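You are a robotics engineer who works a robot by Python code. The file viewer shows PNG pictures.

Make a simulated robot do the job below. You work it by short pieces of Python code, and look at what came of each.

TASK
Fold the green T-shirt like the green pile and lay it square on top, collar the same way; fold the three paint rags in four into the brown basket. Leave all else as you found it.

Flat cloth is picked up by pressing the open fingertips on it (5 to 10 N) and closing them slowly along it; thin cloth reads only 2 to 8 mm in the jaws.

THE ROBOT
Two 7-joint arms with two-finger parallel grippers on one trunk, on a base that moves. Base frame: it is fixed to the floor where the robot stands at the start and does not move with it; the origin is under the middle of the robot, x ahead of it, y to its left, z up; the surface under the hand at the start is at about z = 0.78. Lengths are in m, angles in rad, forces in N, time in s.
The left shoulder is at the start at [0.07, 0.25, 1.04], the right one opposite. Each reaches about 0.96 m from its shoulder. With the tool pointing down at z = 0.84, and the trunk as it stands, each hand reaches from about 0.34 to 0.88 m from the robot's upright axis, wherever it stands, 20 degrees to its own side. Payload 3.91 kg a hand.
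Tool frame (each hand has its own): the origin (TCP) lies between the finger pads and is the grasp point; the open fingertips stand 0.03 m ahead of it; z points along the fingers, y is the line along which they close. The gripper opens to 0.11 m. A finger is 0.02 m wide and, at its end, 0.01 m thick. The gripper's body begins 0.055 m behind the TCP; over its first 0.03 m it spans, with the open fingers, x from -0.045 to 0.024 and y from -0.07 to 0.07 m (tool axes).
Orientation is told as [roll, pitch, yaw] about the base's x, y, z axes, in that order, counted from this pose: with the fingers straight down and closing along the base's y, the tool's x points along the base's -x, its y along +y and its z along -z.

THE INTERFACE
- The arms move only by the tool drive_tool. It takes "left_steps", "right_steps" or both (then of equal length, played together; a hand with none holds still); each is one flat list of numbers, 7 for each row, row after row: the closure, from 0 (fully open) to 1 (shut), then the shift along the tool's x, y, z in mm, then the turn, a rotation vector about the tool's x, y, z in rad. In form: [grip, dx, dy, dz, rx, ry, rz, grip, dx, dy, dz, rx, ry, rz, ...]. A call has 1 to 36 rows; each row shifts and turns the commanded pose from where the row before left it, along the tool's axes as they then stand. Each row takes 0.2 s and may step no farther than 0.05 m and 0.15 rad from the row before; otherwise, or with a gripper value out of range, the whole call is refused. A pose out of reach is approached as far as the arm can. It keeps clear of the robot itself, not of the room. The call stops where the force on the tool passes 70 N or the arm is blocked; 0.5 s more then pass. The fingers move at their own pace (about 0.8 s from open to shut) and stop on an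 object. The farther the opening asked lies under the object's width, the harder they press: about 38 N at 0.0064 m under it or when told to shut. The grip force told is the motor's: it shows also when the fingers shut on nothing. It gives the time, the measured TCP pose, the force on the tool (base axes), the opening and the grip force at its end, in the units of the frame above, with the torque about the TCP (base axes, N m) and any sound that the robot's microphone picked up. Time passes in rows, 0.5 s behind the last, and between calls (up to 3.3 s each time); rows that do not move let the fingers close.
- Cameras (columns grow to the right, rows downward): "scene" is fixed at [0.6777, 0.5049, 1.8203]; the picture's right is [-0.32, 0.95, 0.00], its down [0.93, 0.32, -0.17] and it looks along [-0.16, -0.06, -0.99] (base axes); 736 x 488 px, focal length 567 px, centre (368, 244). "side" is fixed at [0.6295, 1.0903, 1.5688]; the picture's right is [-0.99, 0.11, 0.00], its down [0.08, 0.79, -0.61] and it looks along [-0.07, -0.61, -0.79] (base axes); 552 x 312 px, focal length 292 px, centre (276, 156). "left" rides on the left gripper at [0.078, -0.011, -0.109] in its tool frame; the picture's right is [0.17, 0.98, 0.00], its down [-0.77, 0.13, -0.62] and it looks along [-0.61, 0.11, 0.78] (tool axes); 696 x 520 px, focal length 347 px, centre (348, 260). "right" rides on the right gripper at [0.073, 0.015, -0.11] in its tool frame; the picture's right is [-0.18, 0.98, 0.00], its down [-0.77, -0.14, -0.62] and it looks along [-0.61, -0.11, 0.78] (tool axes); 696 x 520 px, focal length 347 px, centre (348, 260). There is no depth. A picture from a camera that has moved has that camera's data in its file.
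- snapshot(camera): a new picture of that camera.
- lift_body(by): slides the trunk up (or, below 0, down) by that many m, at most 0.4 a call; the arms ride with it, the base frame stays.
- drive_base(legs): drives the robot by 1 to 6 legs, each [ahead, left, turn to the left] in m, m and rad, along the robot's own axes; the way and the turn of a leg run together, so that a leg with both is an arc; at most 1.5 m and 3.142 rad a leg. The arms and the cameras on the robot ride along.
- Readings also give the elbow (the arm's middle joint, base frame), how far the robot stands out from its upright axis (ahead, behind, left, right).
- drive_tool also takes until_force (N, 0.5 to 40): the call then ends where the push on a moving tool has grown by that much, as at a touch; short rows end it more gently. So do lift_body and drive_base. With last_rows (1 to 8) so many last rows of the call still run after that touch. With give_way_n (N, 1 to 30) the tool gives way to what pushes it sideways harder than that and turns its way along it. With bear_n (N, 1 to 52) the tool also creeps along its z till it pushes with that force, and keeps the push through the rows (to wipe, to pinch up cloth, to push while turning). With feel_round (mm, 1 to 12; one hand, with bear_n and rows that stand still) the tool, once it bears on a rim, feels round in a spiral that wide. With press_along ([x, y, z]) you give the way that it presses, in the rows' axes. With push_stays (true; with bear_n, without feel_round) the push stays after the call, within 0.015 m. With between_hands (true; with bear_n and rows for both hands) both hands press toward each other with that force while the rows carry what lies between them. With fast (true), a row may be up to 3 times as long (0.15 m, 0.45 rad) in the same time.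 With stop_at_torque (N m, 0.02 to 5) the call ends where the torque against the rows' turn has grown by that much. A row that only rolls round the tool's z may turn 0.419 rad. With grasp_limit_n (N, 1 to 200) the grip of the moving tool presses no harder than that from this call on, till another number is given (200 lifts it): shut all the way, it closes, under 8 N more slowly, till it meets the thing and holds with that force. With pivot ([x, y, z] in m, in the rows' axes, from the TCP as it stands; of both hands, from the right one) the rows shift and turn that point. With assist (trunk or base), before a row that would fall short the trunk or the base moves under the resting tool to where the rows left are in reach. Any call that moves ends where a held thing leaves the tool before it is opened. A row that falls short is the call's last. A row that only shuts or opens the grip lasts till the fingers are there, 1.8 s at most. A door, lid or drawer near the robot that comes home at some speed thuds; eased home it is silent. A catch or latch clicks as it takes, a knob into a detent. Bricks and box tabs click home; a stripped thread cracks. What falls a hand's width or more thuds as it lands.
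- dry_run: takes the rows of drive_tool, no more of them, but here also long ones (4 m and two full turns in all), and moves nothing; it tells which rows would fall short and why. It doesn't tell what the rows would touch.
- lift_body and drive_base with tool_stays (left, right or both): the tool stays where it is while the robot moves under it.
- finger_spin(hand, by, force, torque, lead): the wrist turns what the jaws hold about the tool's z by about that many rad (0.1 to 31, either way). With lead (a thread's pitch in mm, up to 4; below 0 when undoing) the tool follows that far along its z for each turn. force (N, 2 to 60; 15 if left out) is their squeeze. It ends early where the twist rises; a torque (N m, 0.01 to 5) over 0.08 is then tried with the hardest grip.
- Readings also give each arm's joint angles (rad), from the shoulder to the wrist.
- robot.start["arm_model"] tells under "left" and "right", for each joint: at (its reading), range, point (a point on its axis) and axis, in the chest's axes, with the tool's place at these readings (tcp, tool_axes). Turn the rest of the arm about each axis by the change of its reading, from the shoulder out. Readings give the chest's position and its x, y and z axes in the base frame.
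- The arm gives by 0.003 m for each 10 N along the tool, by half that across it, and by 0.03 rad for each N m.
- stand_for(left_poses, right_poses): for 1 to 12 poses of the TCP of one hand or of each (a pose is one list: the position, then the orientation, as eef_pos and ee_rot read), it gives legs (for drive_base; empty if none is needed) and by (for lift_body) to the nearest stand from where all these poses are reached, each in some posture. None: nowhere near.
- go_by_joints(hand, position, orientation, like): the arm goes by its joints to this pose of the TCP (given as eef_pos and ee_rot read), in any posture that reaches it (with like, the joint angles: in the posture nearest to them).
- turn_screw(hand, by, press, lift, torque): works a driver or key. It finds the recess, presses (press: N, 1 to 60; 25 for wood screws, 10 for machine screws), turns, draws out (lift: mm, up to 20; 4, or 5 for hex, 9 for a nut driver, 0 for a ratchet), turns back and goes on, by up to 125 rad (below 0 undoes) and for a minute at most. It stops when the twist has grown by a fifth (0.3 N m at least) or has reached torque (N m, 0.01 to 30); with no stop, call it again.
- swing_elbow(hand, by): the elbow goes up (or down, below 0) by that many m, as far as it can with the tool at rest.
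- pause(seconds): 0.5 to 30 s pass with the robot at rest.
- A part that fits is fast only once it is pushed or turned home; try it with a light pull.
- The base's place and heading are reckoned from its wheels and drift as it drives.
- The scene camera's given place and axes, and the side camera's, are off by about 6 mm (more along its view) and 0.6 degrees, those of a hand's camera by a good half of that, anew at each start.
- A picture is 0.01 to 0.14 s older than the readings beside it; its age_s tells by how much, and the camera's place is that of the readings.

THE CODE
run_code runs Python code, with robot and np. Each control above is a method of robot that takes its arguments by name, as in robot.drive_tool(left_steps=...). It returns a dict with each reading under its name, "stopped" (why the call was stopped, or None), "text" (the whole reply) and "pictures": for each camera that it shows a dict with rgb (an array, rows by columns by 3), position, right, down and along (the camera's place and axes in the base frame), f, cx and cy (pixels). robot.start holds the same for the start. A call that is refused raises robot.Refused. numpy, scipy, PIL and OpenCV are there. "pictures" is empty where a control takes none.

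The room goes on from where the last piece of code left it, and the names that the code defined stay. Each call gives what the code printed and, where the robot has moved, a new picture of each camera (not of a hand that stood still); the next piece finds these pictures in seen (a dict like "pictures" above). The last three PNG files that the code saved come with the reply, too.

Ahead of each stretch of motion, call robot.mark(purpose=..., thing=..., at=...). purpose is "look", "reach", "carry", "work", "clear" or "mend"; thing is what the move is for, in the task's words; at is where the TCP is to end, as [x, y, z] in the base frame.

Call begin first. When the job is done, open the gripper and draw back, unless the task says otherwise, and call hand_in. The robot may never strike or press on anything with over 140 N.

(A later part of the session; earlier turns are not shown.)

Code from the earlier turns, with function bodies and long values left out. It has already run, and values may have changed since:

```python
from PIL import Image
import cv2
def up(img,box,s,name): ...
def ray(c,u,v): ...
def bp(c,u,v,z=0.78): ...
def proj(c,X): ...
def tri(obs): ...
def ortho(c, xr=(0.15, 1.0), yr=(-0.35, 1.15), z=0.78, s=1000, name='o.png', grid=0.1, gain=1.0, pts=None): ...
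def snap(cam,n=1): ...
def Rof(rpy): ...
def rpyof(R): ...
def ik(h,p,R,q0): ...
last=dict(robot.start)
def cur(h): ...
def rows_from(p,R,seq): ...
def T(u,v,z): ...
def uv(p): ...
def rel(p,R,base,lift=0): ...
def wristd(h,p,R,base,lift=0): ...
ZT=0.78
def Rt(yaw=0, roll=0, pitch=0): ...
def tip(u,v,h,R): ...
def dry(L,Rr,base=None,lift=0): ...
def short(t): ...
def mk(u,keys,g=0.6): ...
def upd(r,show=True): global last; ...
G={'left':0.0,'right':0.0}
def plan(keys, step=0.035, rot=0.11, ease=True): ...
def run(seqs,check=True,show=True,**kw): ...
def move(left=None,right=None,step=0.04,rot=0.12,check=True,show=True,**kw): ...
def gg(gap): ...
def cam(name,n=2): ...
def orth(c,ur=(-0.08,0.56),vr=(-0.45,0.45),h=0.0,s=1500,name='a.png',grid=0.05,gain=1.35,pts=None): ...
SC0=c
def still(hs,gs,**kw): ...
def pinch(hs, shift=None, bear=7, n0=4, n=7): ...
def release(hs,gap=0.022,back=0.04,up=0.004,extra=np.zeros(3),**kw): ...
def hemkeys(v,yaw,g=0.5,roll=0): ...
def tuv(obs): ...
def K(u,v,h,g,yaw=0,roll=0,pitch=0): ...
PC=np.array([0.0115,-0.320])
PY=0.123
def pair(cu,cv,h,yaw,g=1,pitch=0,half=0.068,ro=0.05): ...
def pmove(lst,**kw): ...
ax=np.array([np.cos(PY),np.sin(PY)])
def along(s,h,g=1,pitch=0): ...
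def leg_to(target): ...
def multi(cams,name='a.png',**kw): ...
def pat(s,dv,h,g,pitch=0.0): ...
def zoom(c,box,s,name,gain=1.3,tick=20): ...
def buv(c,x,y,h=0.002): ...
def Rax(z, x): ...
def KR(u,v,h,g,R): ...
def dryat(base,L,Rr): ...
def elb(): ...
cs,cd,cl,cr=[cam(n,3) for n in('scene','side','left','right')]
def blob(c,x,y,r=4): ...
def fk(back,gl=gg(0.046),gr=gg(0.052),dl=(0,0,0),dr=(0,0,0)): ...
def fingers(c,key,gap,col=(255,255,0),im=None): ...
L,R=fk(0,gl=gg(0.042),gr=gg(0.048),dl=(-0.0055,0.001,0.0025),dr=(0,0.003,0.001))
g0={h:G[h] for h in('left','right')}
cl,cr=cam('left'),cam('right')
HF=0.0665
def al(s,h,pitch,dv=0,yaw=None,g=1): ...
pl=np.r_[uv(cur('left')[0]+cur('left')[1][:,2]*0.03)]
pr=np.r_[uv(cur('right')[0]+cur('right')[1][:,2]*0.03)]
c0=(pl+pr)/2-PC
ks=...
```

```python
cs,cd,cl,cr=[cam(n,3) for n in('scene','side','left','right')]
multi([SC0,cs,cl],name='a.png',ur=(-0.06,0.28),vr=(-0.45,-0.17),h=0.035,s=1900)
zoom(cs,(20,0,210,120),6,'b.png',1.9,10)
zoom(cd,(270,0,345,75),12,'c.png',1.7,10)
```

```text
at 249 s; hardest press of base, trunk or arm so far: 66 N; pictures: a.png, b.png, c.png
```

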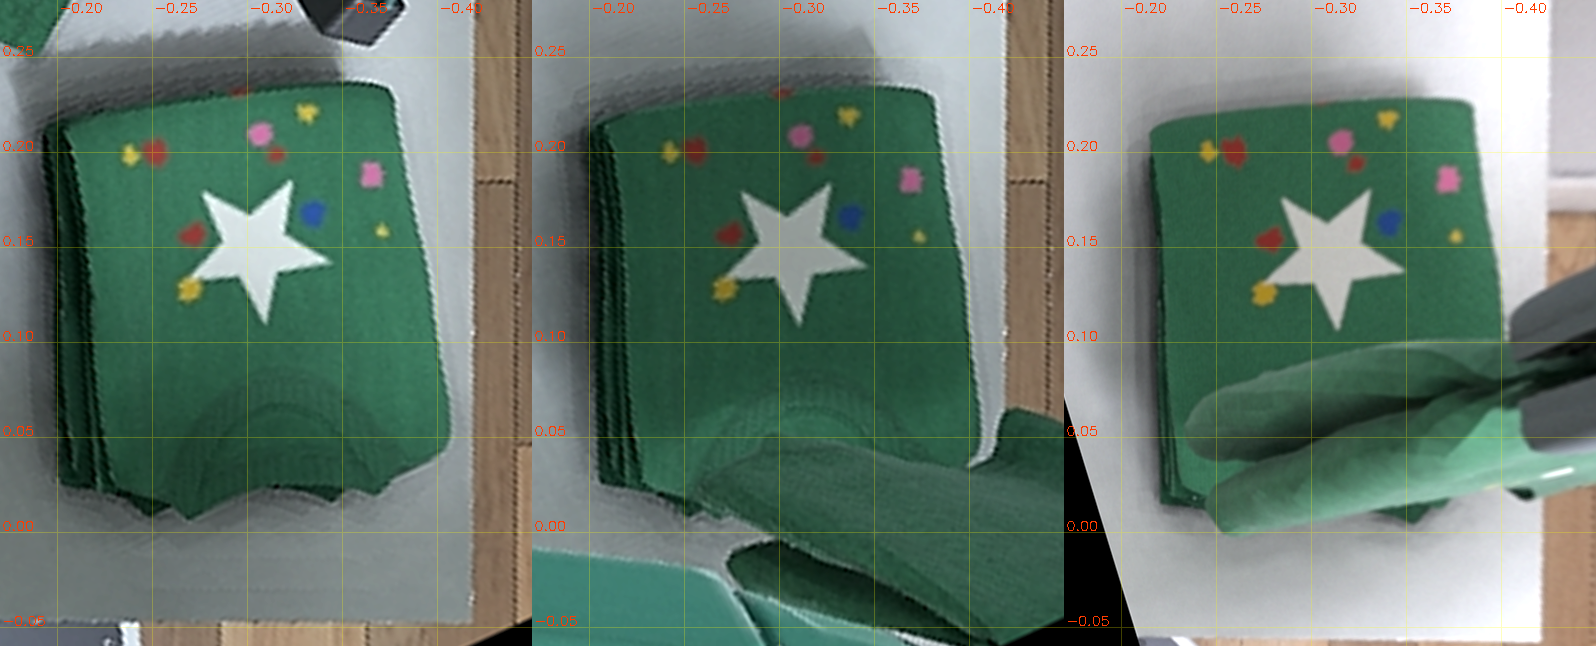

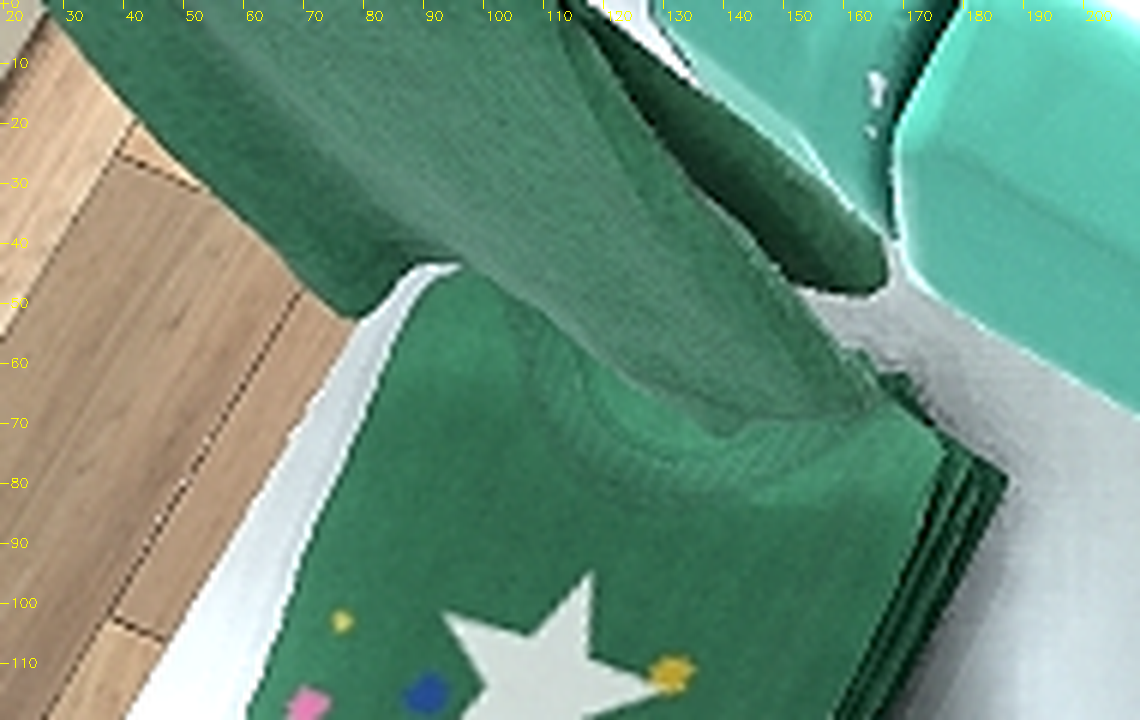

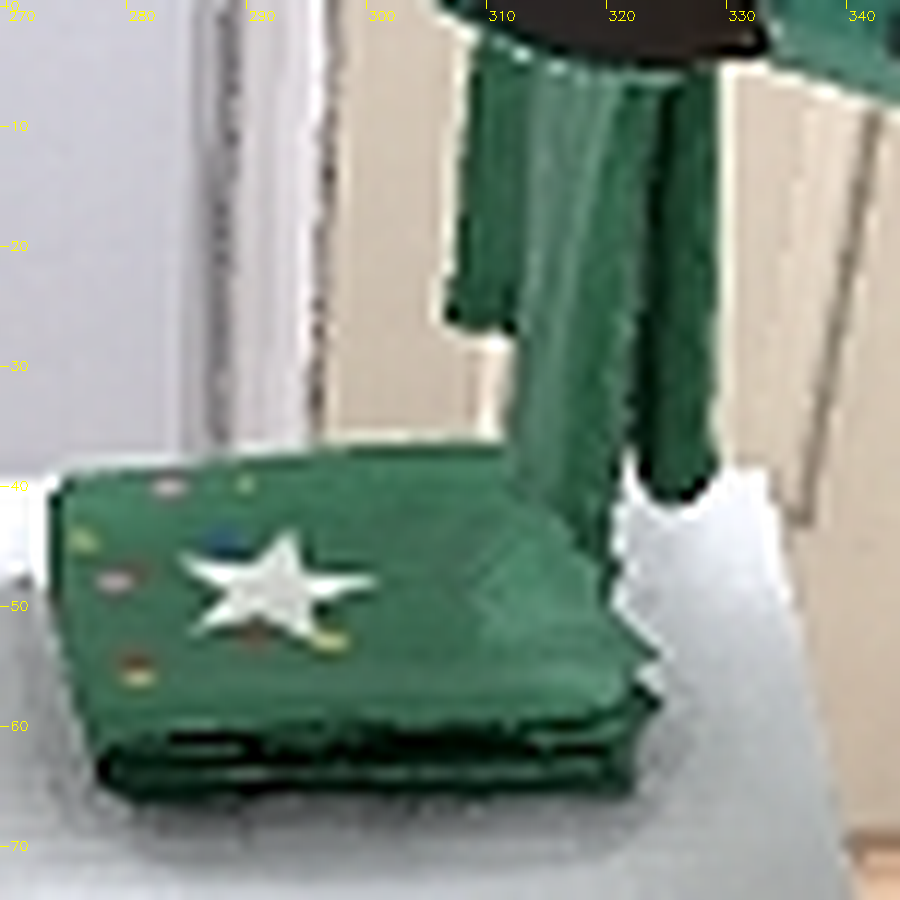

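```python
zoom(cl,(300,30,440,240),4.6,'a.png',1.9,10)
zoom(cr,(260,0,440,240),4,'b.png',1.7,10)
print('hemL',tuv([(cs,165,67),(cd,319.5,46),(cl,378,73)]))
print('hemL2',tuv([(cs,140,72),(cd,312,41),(cl,402,95)]))
print('hemR',tuv([(cs,79,52.5),(cd,307,26),(cr,402,104)]))
print('shoL',tuv([(cs,165,47),(cd,326,41),(cl,345,70)]))
for nm,obs in [('star top',[(cs,117.5,95),(cl,437,133),(cd,300,48)]),('pink2',[(cs,70.5,117),(cl,443,211),(cr,491,81)]),('yel',[(cs,131,112),(cl,434,129)]),('farR',[(cs,55,135),(cl,465,225),(cr,531,94)]),('farL',[(cs,140,166),(cl,532,99)])]:
    print(nm,tuv(obs))
```

```text
hemL (array([ 0.0388, -0.2262,  0.0944]), [array([-1.1, -1.4]), array([-0.6,  0.3]), array([-0.5, -3.1])])
hemL2 (array([ 0.0686, -0.2416,  0.1101]), [array([4.9, 0.2]), array([-0. , -0.2]), array([1.5, 9. ])])
hemR (array([ 0.0819, -0.374 ,  0.1027]), [array([-1.5, -0.7]), array([-0.6,  0.2]), array([-3.2, -2.2])])
shoL (array([ 0.0119, -0.2297,  0.1154]), [array([ 0. , -0.9]), array([-0.1,  0.2]), array([1. , 0.2])])
star top (array([ 0.1181, -0.2777,  0.0639]), [array([7. , 4.5]), array([-7.1,  4.6]), array([-1., -2.])])
pink2 (array([ 0.1843, -0.3704,  0.0377]), [array([-0.8, -0.6]), array([-0.9, -1.8]), array([2.2, 0. ])])
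yel (array([ 0.128 , -0.2771,  0.0289]), [array([-0.9, -0.1]), array([-0.1, -1.5])])
farR (array([ 0.2278, -0.3849,  0.0318]), [array([-2. , -0.4]), array([-0. , -1.6]), array([-0.3, -1. ])])
farL (array([ 0.2147, -0.2148,  0.0249]), [array([-1.9, -0. ]), array([-0. , -3.3])])
at 249 s; hardest press of base, trunk or arm so far: 66 N; pictures: a.png, b.png
```

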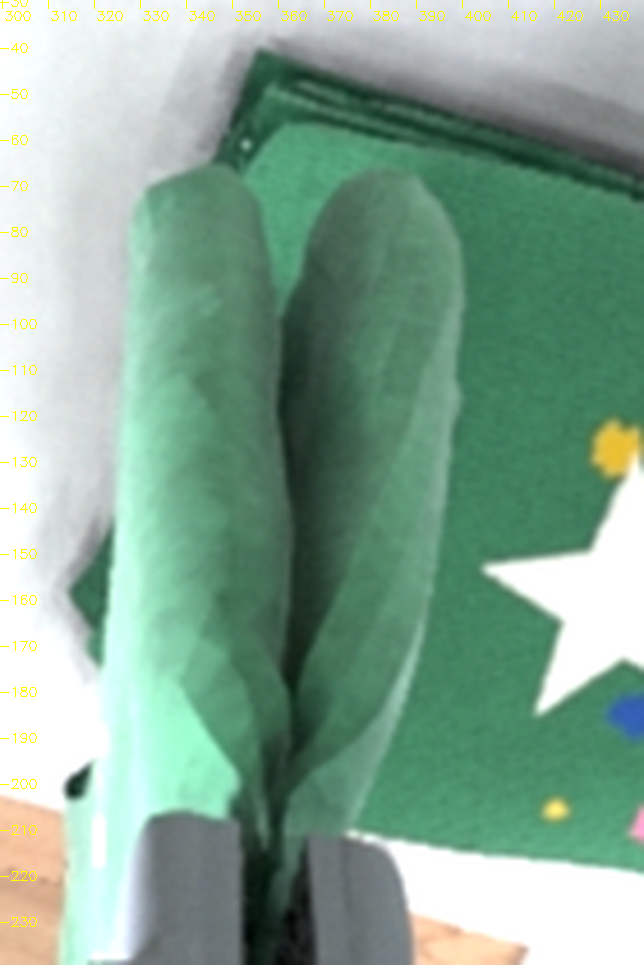

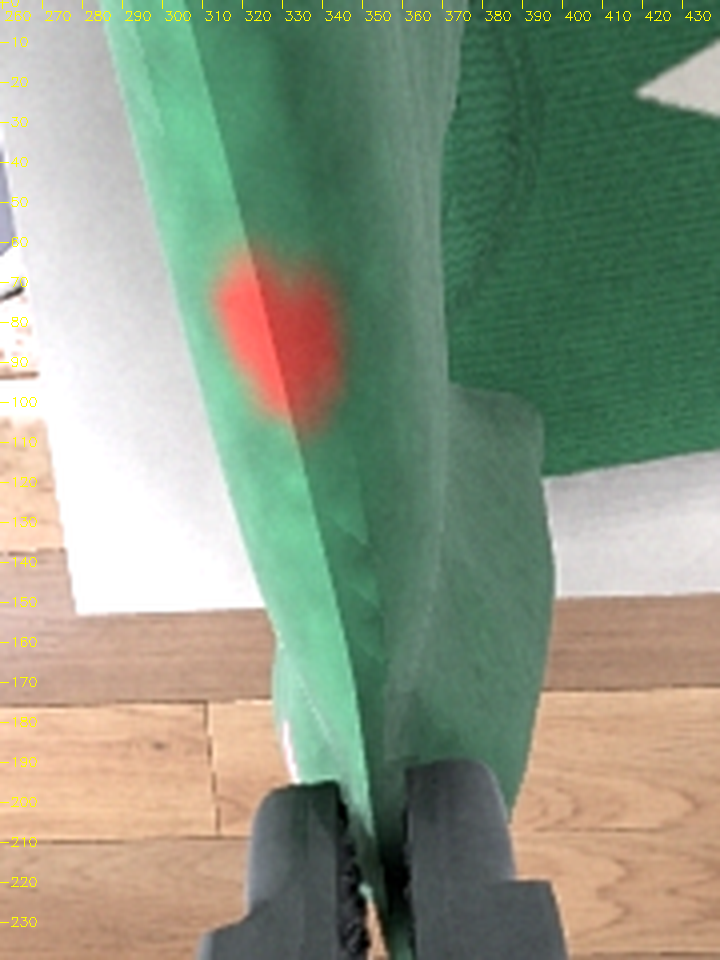

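```python
PC=np.array([0.010,-0.319]); PY=0.098; ax=np.array([np.cos(PY),np.sin(PY)])
ks=[al(0.0,0.278,0.04,-0.001),al(-0.031,0.245,0.07,-0.001),al(-0.031,0.222,0.1,-0.001),al(0.002,0.208,0.15),al(0.05,0.188,0.25),al(0.095,0.158,0.35),al(0.14,0.13,0.45),al(0.177,0.094,0.55)]
robot.mark(purpose='carry',thing='green T-shirt',at=list(map(float,pair(*al(0.197,0.057,0.65))[0][0])))
r=pmove(ks,step=0.02,rot=0.1)
cs,cd,cl,cr=[cam(n,2) for n in('scene','side','left','right')]
multi([SC0,cs,cl],name='a.png',ur=(-0.06,0.28),vr=(-0.45,-0.17),h=0.04,s=1900)
zoom(cd,(260,10,345,75),11,'c.png',1.7,10)
```

```text
t 254.0 stopped None base [-0.0405, 0.1235, -0.117]
  left tcp [ 0.4931 -0.0195  0.9003] tip uvh [ 0.1803 -0.237 ] 0.0947 rpy [-0.548, -0.066, -1.541] F [0.0, 0.3, 0.3] gap 0.0056 gf 34.0
  right tcp [ 0.4945 -0.1556  0.8995] tip uvh [ 0.1949 -0.368 ] 0.0939 rpy [-0.544, 0.061, -1.607] F [-0.7, -0.4, 0.1] gap 0.0062 gf 26.0
  TEXT: ["left joints allow a turn about the tool's z of: [2.618, -3.665]", "right joints allow a turn about the tool's z of: [4.014, -2.094]", 'hardest press of base, trunk or arm so far: 66 N', 'stops so far: 1']
at 254 s; hardest press of base, trunk or arm so far: 66 N; pictures: scene, right, left, side, a.png, c.png
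```

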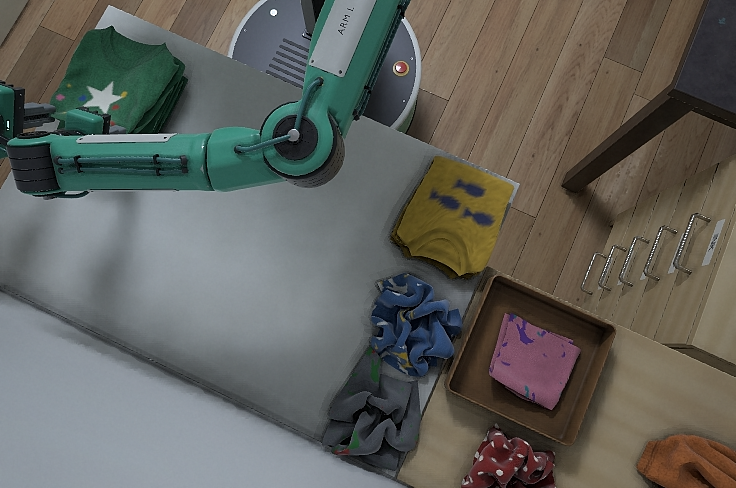

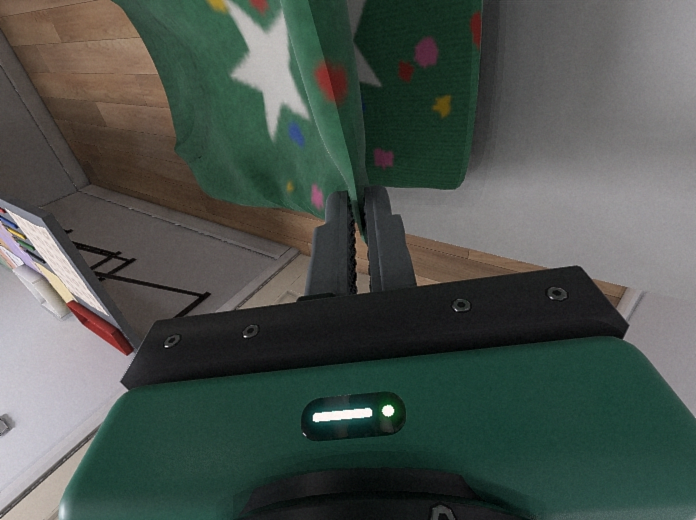

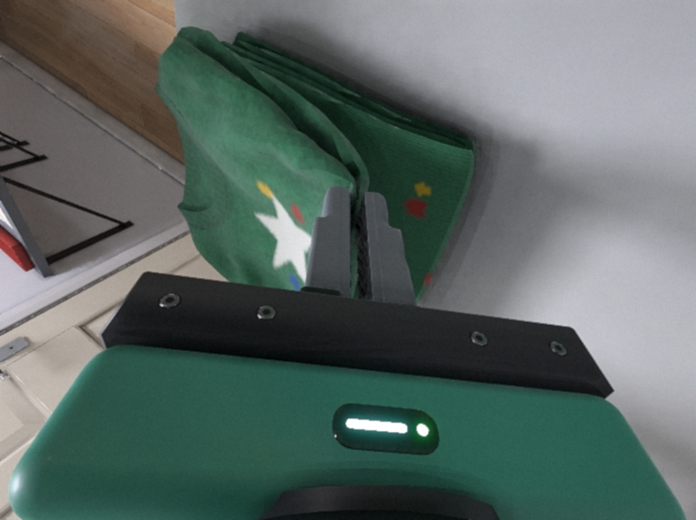

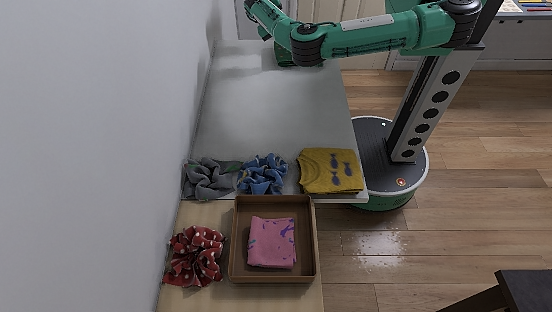

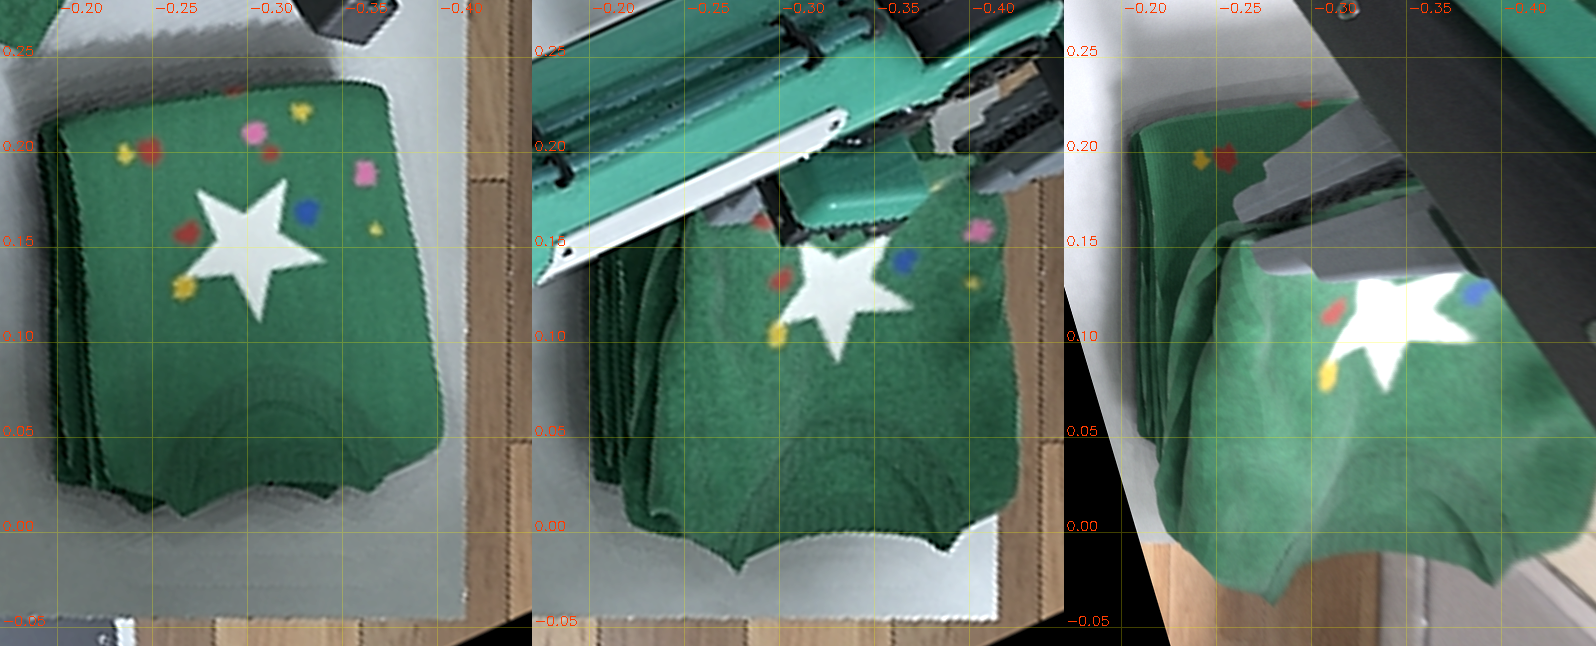

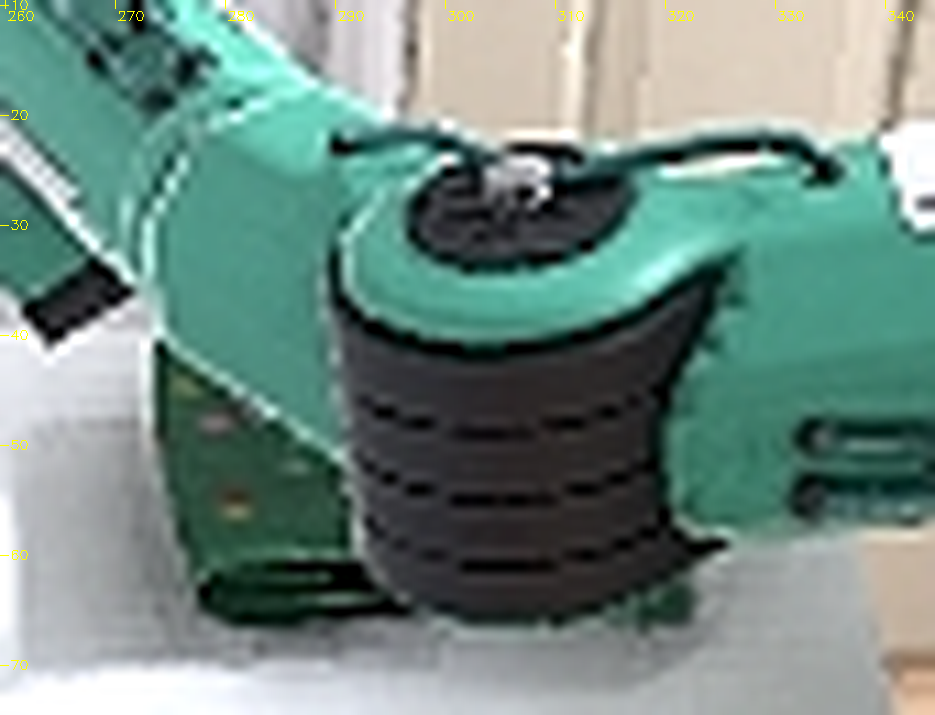

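```python
def opx(c,u,v,h): return tuple(proj(c,T(u,v,ZT+h)))
def otri(lst,h):
    return tuv([(c,*opx(c,u,v,h)) for c,u,v in lst])
def opt(x,y,ur,vr,s,i=0):
    W=int((vr[1]-vr[0])*s); return ur[1]-y/s, vr[1]-(x-i*W)/s
a_=((-0.06,0.28),(-0.45,-0.17),1900)
for nm,p1,p2 in[('Lpeak',(738,572),(1274,603)),('Rpeak',(946,553),(1494,586)),('yel',(778,335),(1327,377)),('startip',(837,362),(1385,392)),('starR',(912,307),(1477,340)),('shoL',(652,514),(1180,548))]:
    print(nm,otri([(cs,*opt(*p1,*a_,1)),(cl,*opt(*p2,*a_,2))],0.04))
zoom(cl,(140,10,400,270),3.8,'a.png',1.8)
zoom(cs,(60,15,200,140),7.5,'b.png',1.9,10)
```

```text
Lpeak (array([-0.0158, -0.2695,  0.0547]), [array([0.1, 0.1]), array([-0. ,  0.4])])
Rpeak (array([-0.0061, -0.3758,  0.0556]), [array([0.7, 0.1]), array([0.2, 1.3])])
yel (array([ 0.1116, -0.2759,  0.0766]), [array([0.7, 0.1]), array([0., 2.])])
startip (array([ 0.0948, -0.3139,  0.0641]), [array([ 0.7, -0. ]), array([0.2, 1.7])])
starR (array([ 0.1234, -0.3484,  0.0697]), [array([ 1. , -0.4]), array([1. , 2.2])])
shoL (array([ 0.0156, -0.2224,  0.0586]), [array([0.3, 0.2]), array([-0.3,  1. ])])
at 254 s; hardest press of base, trunk or arm so far: 66 N; pictures: a.png, b.png
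```

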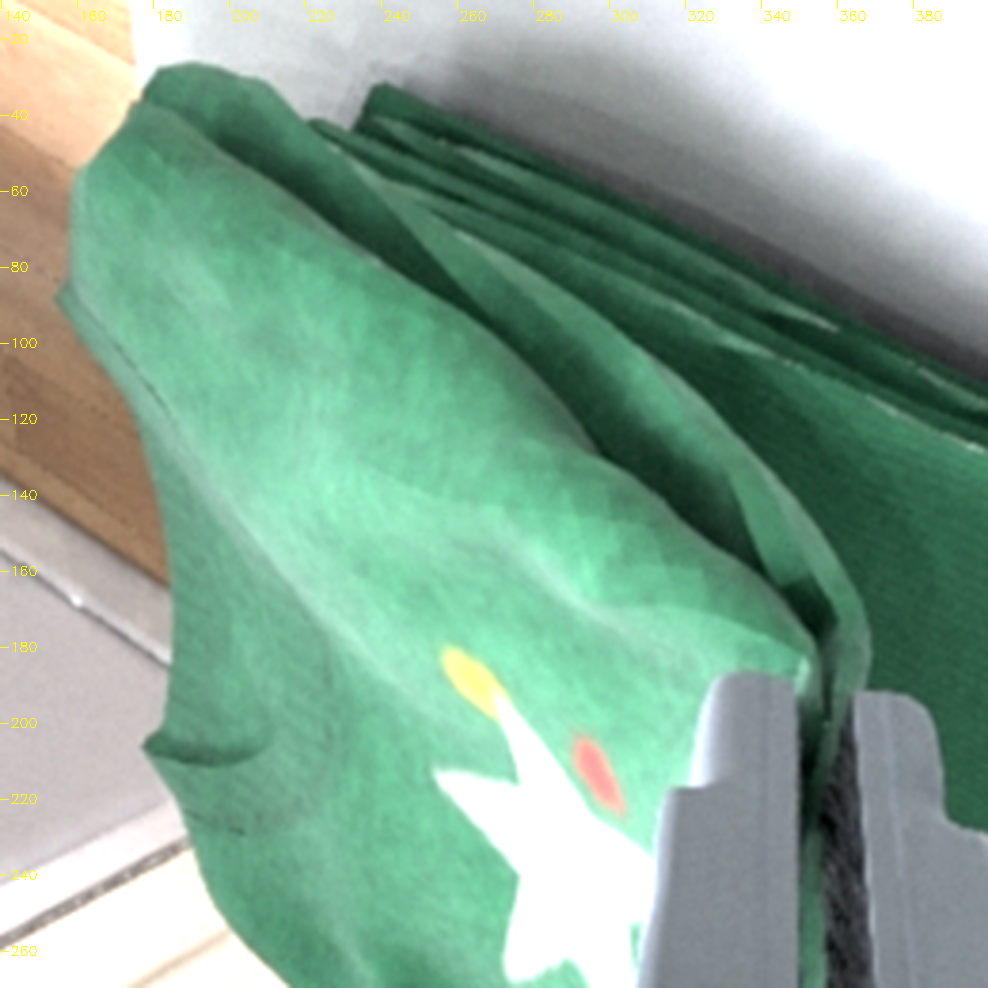

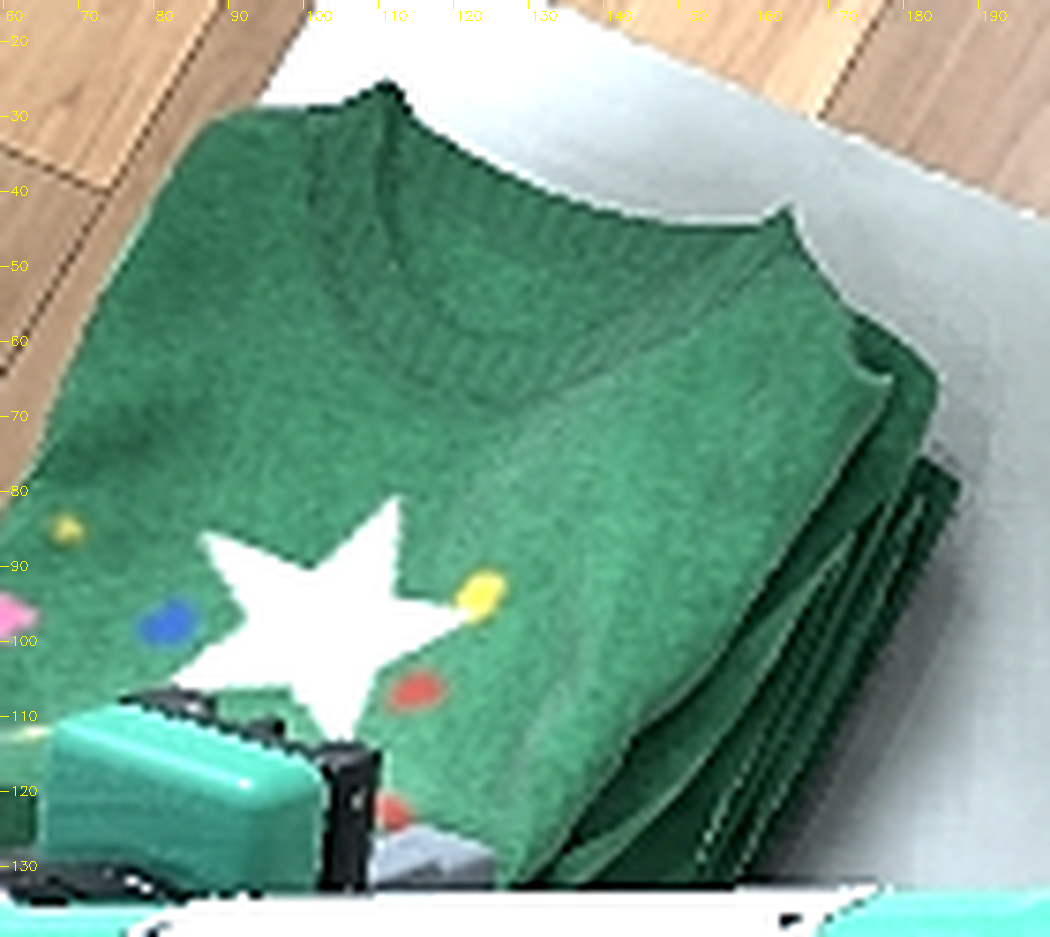

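```python
ks=[al(0.194,0.084,0.6,-0.001),al(0.202,0.069,0.64,-0.002),al(0.201,0.057,0.66,-0.002)]
robot.mark(purpose='carry',thing='green T-shirt',at=list(map(float,pair(*ks[-1])[0][0])))
r=pmove(ks,step=0.01,rot=0.1)
cs,cd,cl,cr=[cam(n,2) for n in('scene','side','left','right')]
multi([SC0,cs,cl],name='a.png',ur=(-0.06,0.28),vr=(-0.45,-0.17),h=0.04,s=1900)
```

```text
t 256.0 stopped None base [-0.0405, 0.1235, -0.117]
  left tcp [ 0.5201 -0.0197  0.8617] tip uvh [ 0.2045 -0.2347] 0.058 rpy [-0.66, -0.054, -1.527] F [0.6, 0.2, 2.0] gap 0.0056 gf 34.5
  right tcp [ 0.519  -0.1568  0.8621] tip uvh [ 0.2165 -0.3671] 0.0585 rpy [-0.662, 0.054, -1.613] F [0.7, -0.3, 1.7] gap 0.0062 gf 26.3
  TEXT: ["left joints allow a turn about the tool's z of: [2.443, -3.665]", "right joints allow a turn about the tool's z of: [4.189, -2.094]", 'hardest press of base, trunk or arm so far: 66 N', 'stops so far: 1']
at 256 s; hardest press of base, trunk or arm so far: 66 N; pictures: scene, right, left, side, a.png
```

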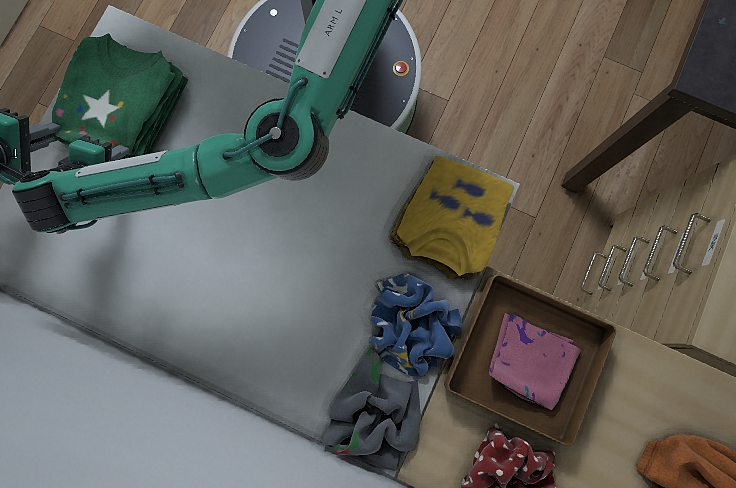

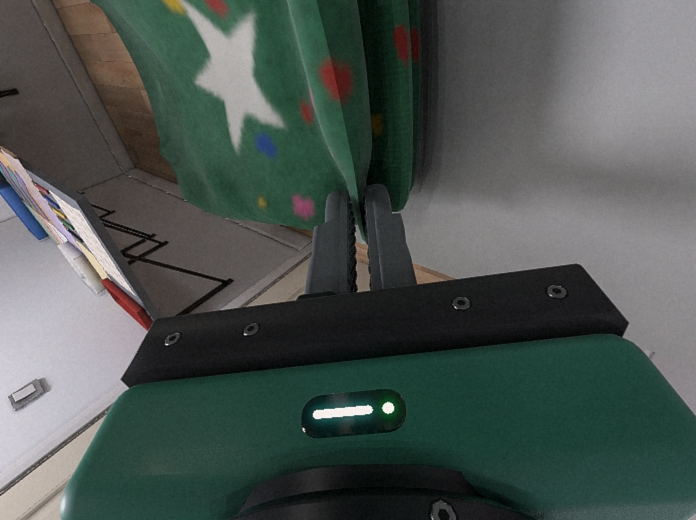

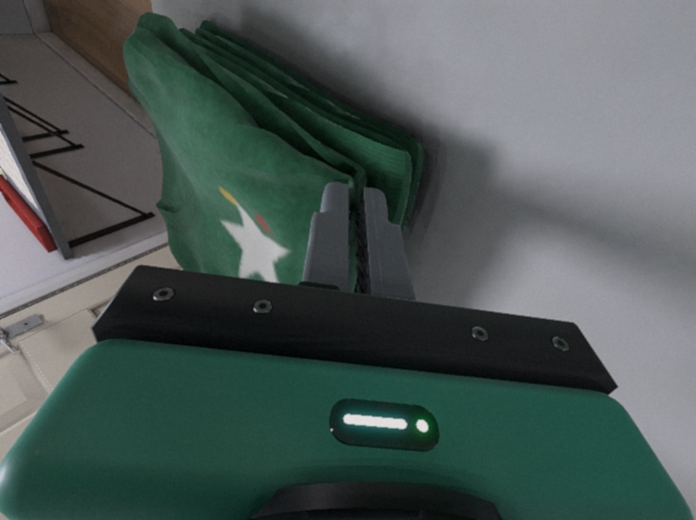

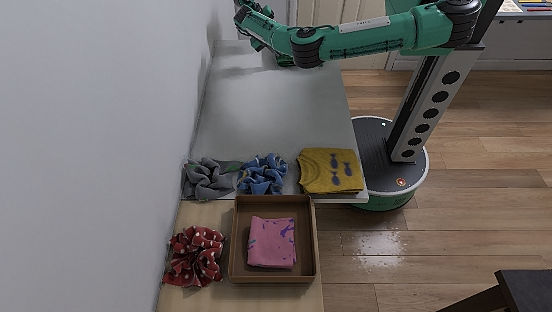

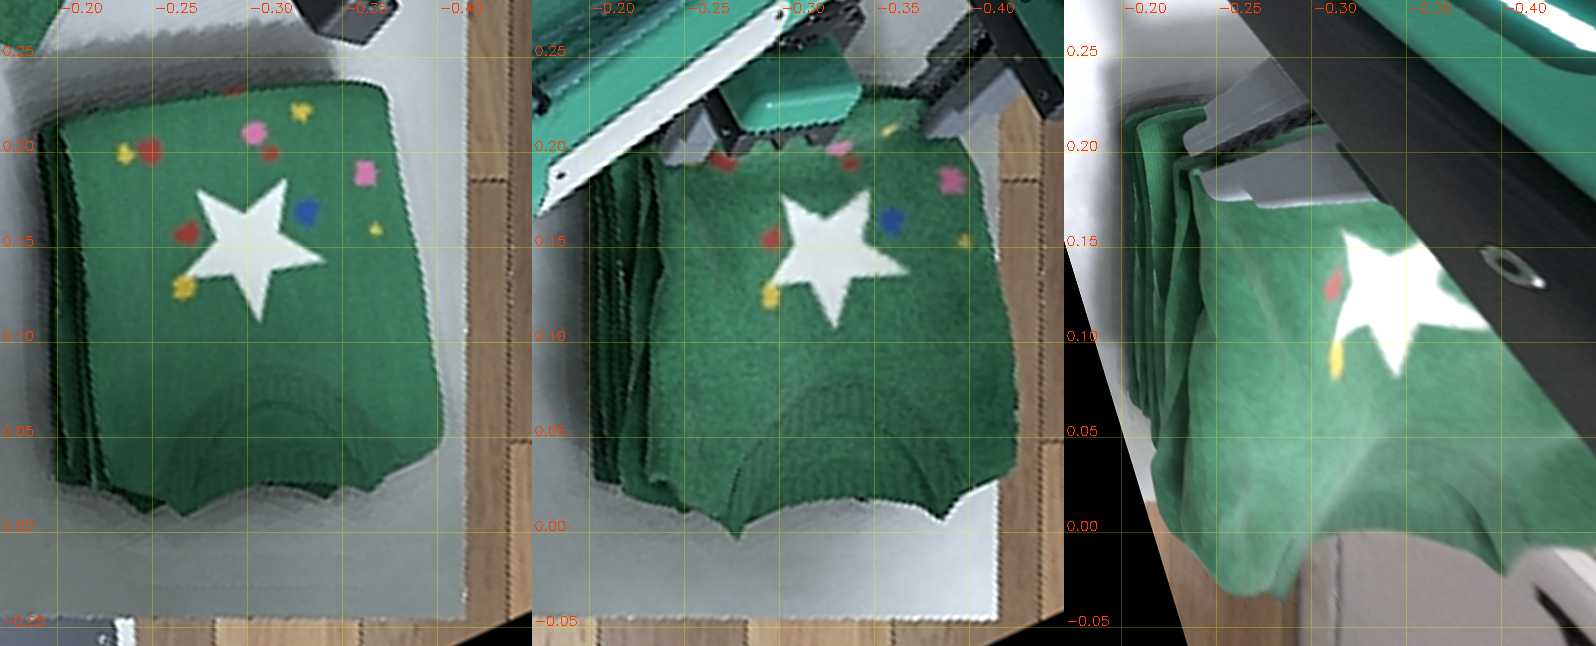

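```python
robot.mark(purpose='clear',thing='green T-shirt',at=list(map(float,cur('left')[0]-cur('left')[1][:,2]*0.06)))
r=release(['left','right'],gap=0.026,back=0.06,up=0.009)
cs,cd,cl,cr=[cam(n,3) for n in('scene','side','left','right')]
zoom(cl,(120,0,480,290),3,'a.png',1.7)
zoom(cr,(120,0,480,290),3,'b.png',1.7)
multi([SC0,cs],name='c.png',ur=(-0.06,0.28),vr=(-0.45,-0.17),h=0.04,s=1900)
```

```text
t 257.5 stopped None base [-0.0405, 0.1235, -0.117]
  left tcp [ 0.5564 -0.0156  0.9171] tip uvh [ 0.2402 -0.227 ] 0.1135 rpy [-0.662, -0.052, -1.525] F [0.2, 0.4, 0.2] gap 0.0254 gf 0.1
  right tcp [ 0.5554 -0.1611  0.9177] tip uvh [ 0.2531 -0.3678] 0.1141 rpy [-0.663, 0.054, -1.613] F [-0.3, -0.3, -0.2] gap 0.0264 gf 0.0
  TEXT: ["left joints allow a turn about the tool's z of: [2.443, -3.84]", "right joints allow a turn about the tool's z of: [4.189, -1.92]", 'hardest press of base, trunk or arm so far: 66 N', 'stops so far: 1']
at 258 s; hardest press of base, trunk or arm so far: 66 N; pictures: scene, right, left, side, a.png, b.png, c.png
```

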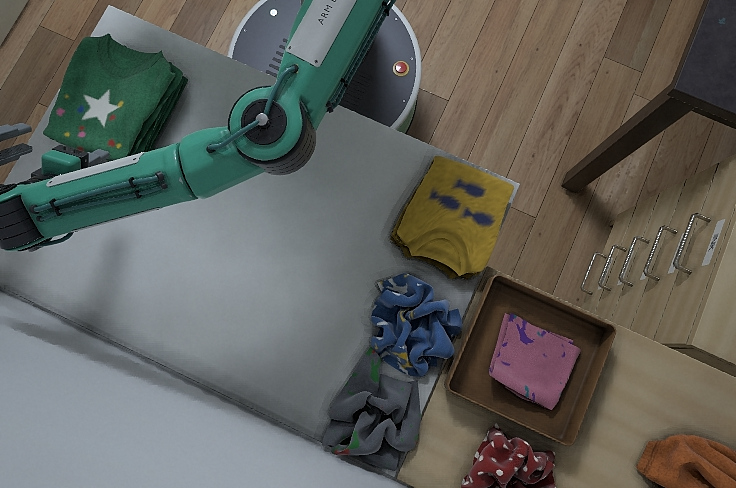

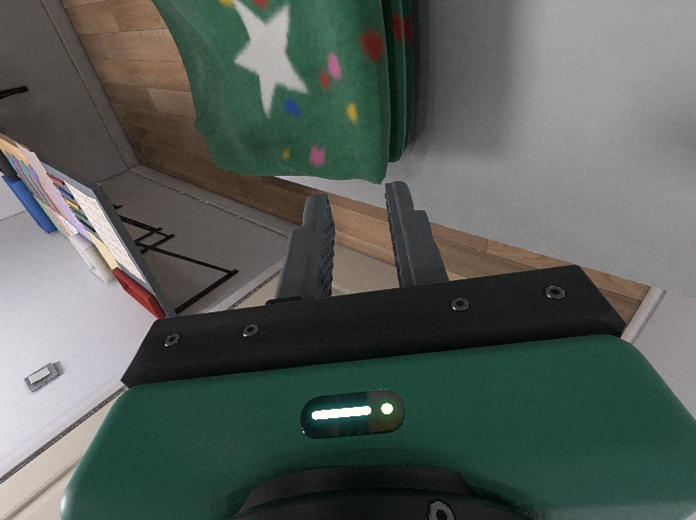

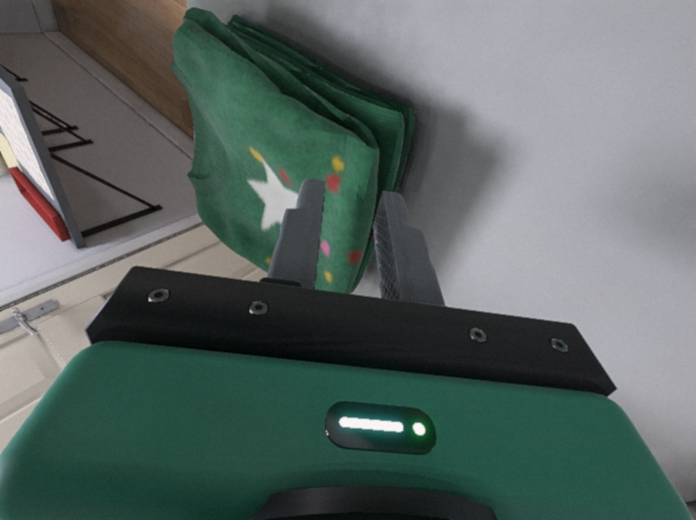

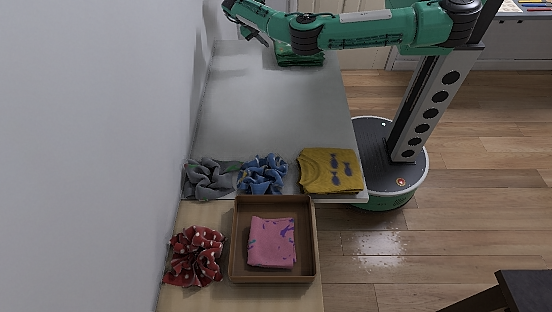

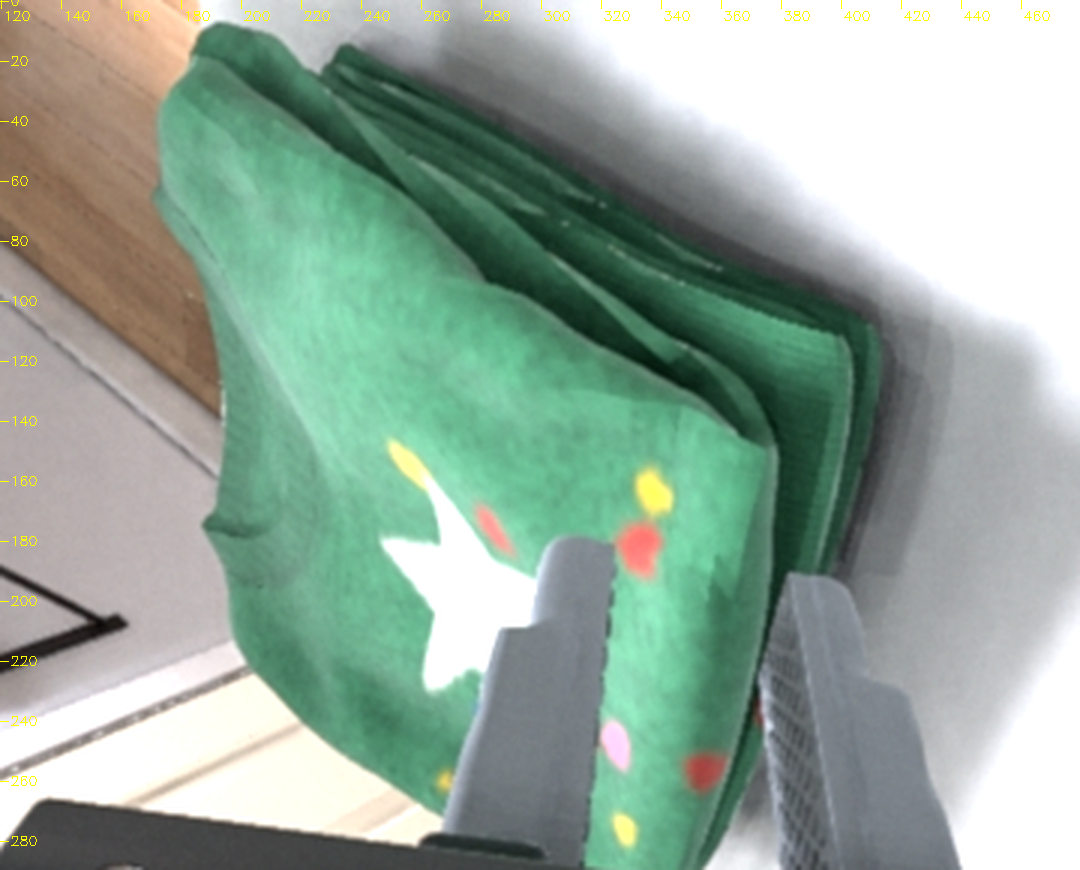

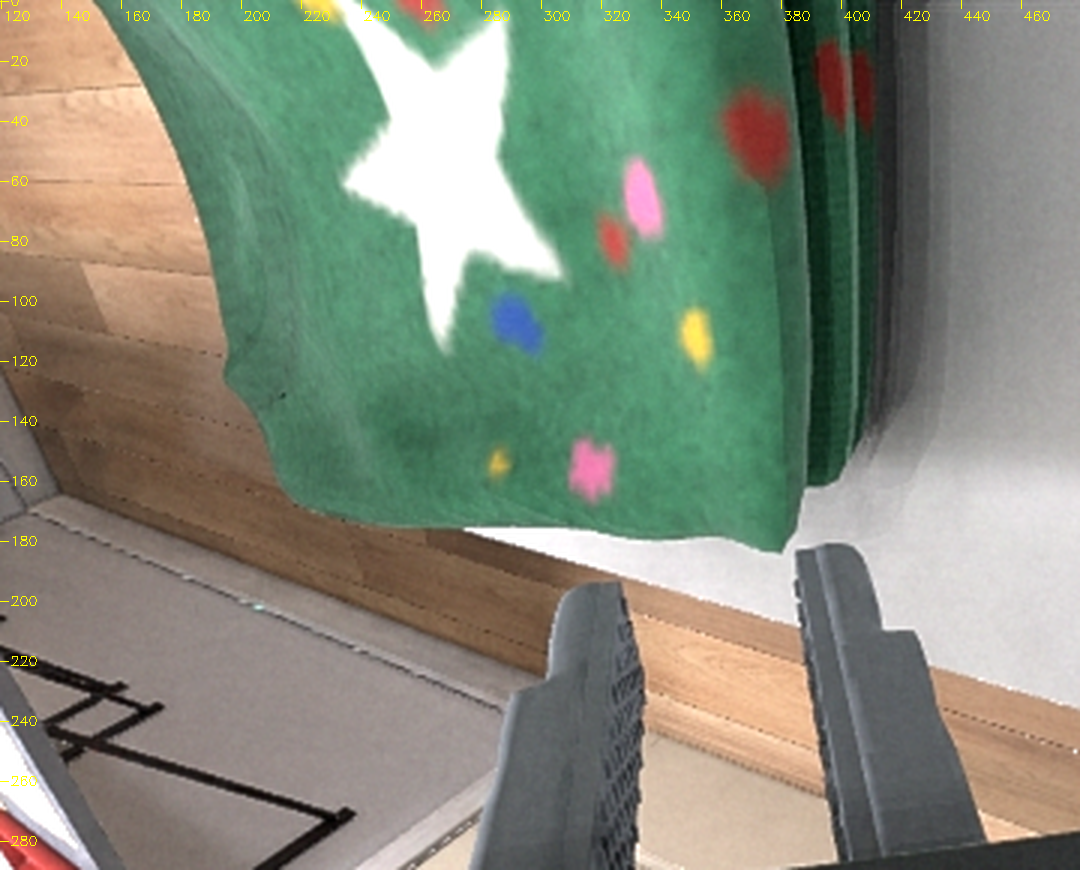

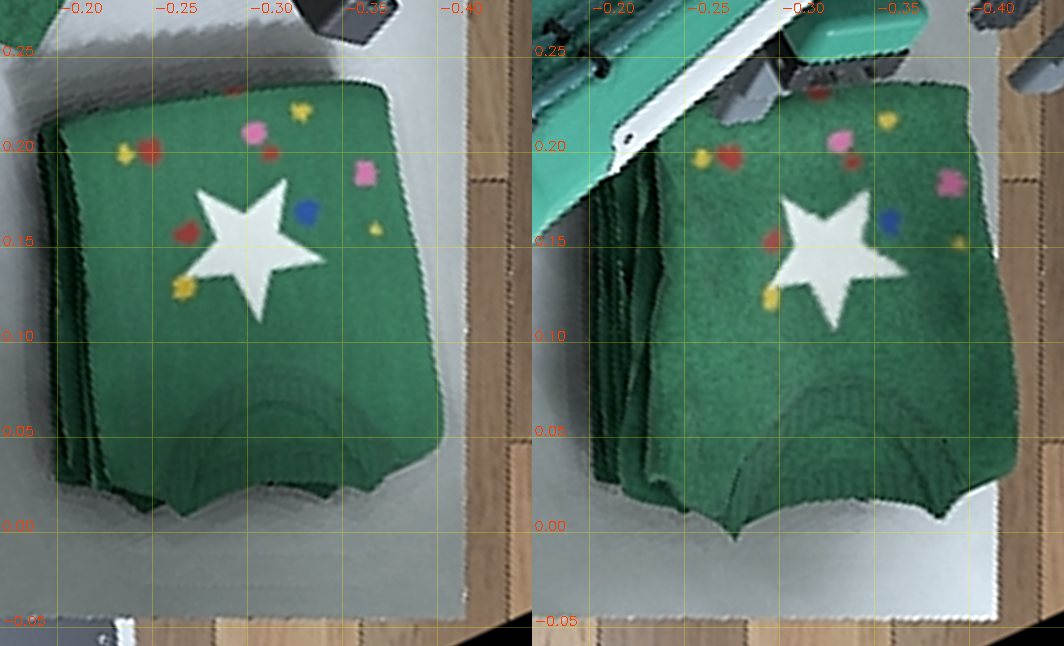

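```python
a_=((-0.06,0.28),(-0.45,-0.17),1900)
def sp(x,y): return opx(cs,*opt(x,y,*a_,1),0.04)
for nm,o in [('red fold (pile .228,-.308)',[(cs,*sp(819,93)),(cr,372,45),(cl,354,257)]),('pink2 (pile .184,-.370)',[(cs,*sp(951,182)),(cr,317,156)]),('yel (pile .128,-.277)',[(cs,*sp(771,297)),(cl,256,154)]),('farR (pile .228,-.385)',[(cs,*sp(967,88)),(cr,381,183)]),('Lpeak (.003,-.277)',[(cs,*sp(735,540)),(cl,171,65)]),('Rpeak (.015,-.379)',[(cs,*sp(941,518)),(cl,188,174)])]:
    print(nm,tuv(o))
cs=cam('scene',8); cd=cam('side',8)
zoom(cs,(360,260,475,390),8,'a.png',1.7,10)
zoom(cd,(175,140,300,210),10,'b.png',1.8,10)
zoom(cs,(310,335,435,480),7,'c.png',1.9,10)
```

```text
red fold (pile .228,-.308) (array([ 0.2297, -0.3097,  0.0608]), [array([ 0.1, -2.1]), array([ 3.7, -5.8]), array([1.3, 2.7])])
pink2 (pile .184,-.370) (array([ 0.1886, -0.3698,  0.0728]), [array([-1. , -0.7]), array([ 1.1, -2.8])])
yel (pile .128,-.277) (array([ 0.1304, -0.2747,  0.0731]), [array([0.6, 0.2]), array([-0.3,  1.3])])
farR (pile .228,-.385) (array([ 0.2363, -0.3798,  0.0703]), [array([-1. , -0.7]), array([ 1.4, -3.1])])
Lpeak (.003,-.277) (array([ 0.0015, -0.2658,  0.0568]), [array([0.6, 0.3]), array([-0.4,  1.3])])
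Rpeak (.015,-.379) (array([ 0.012 , -0.3717,  0.056 ]), [array([1.3, 0.3]), array([-0.2,  2.1])])
at 258 s; hardest press of base, trunk or arm so far: 66 N; pictures: a.png, b.png, c.png
```

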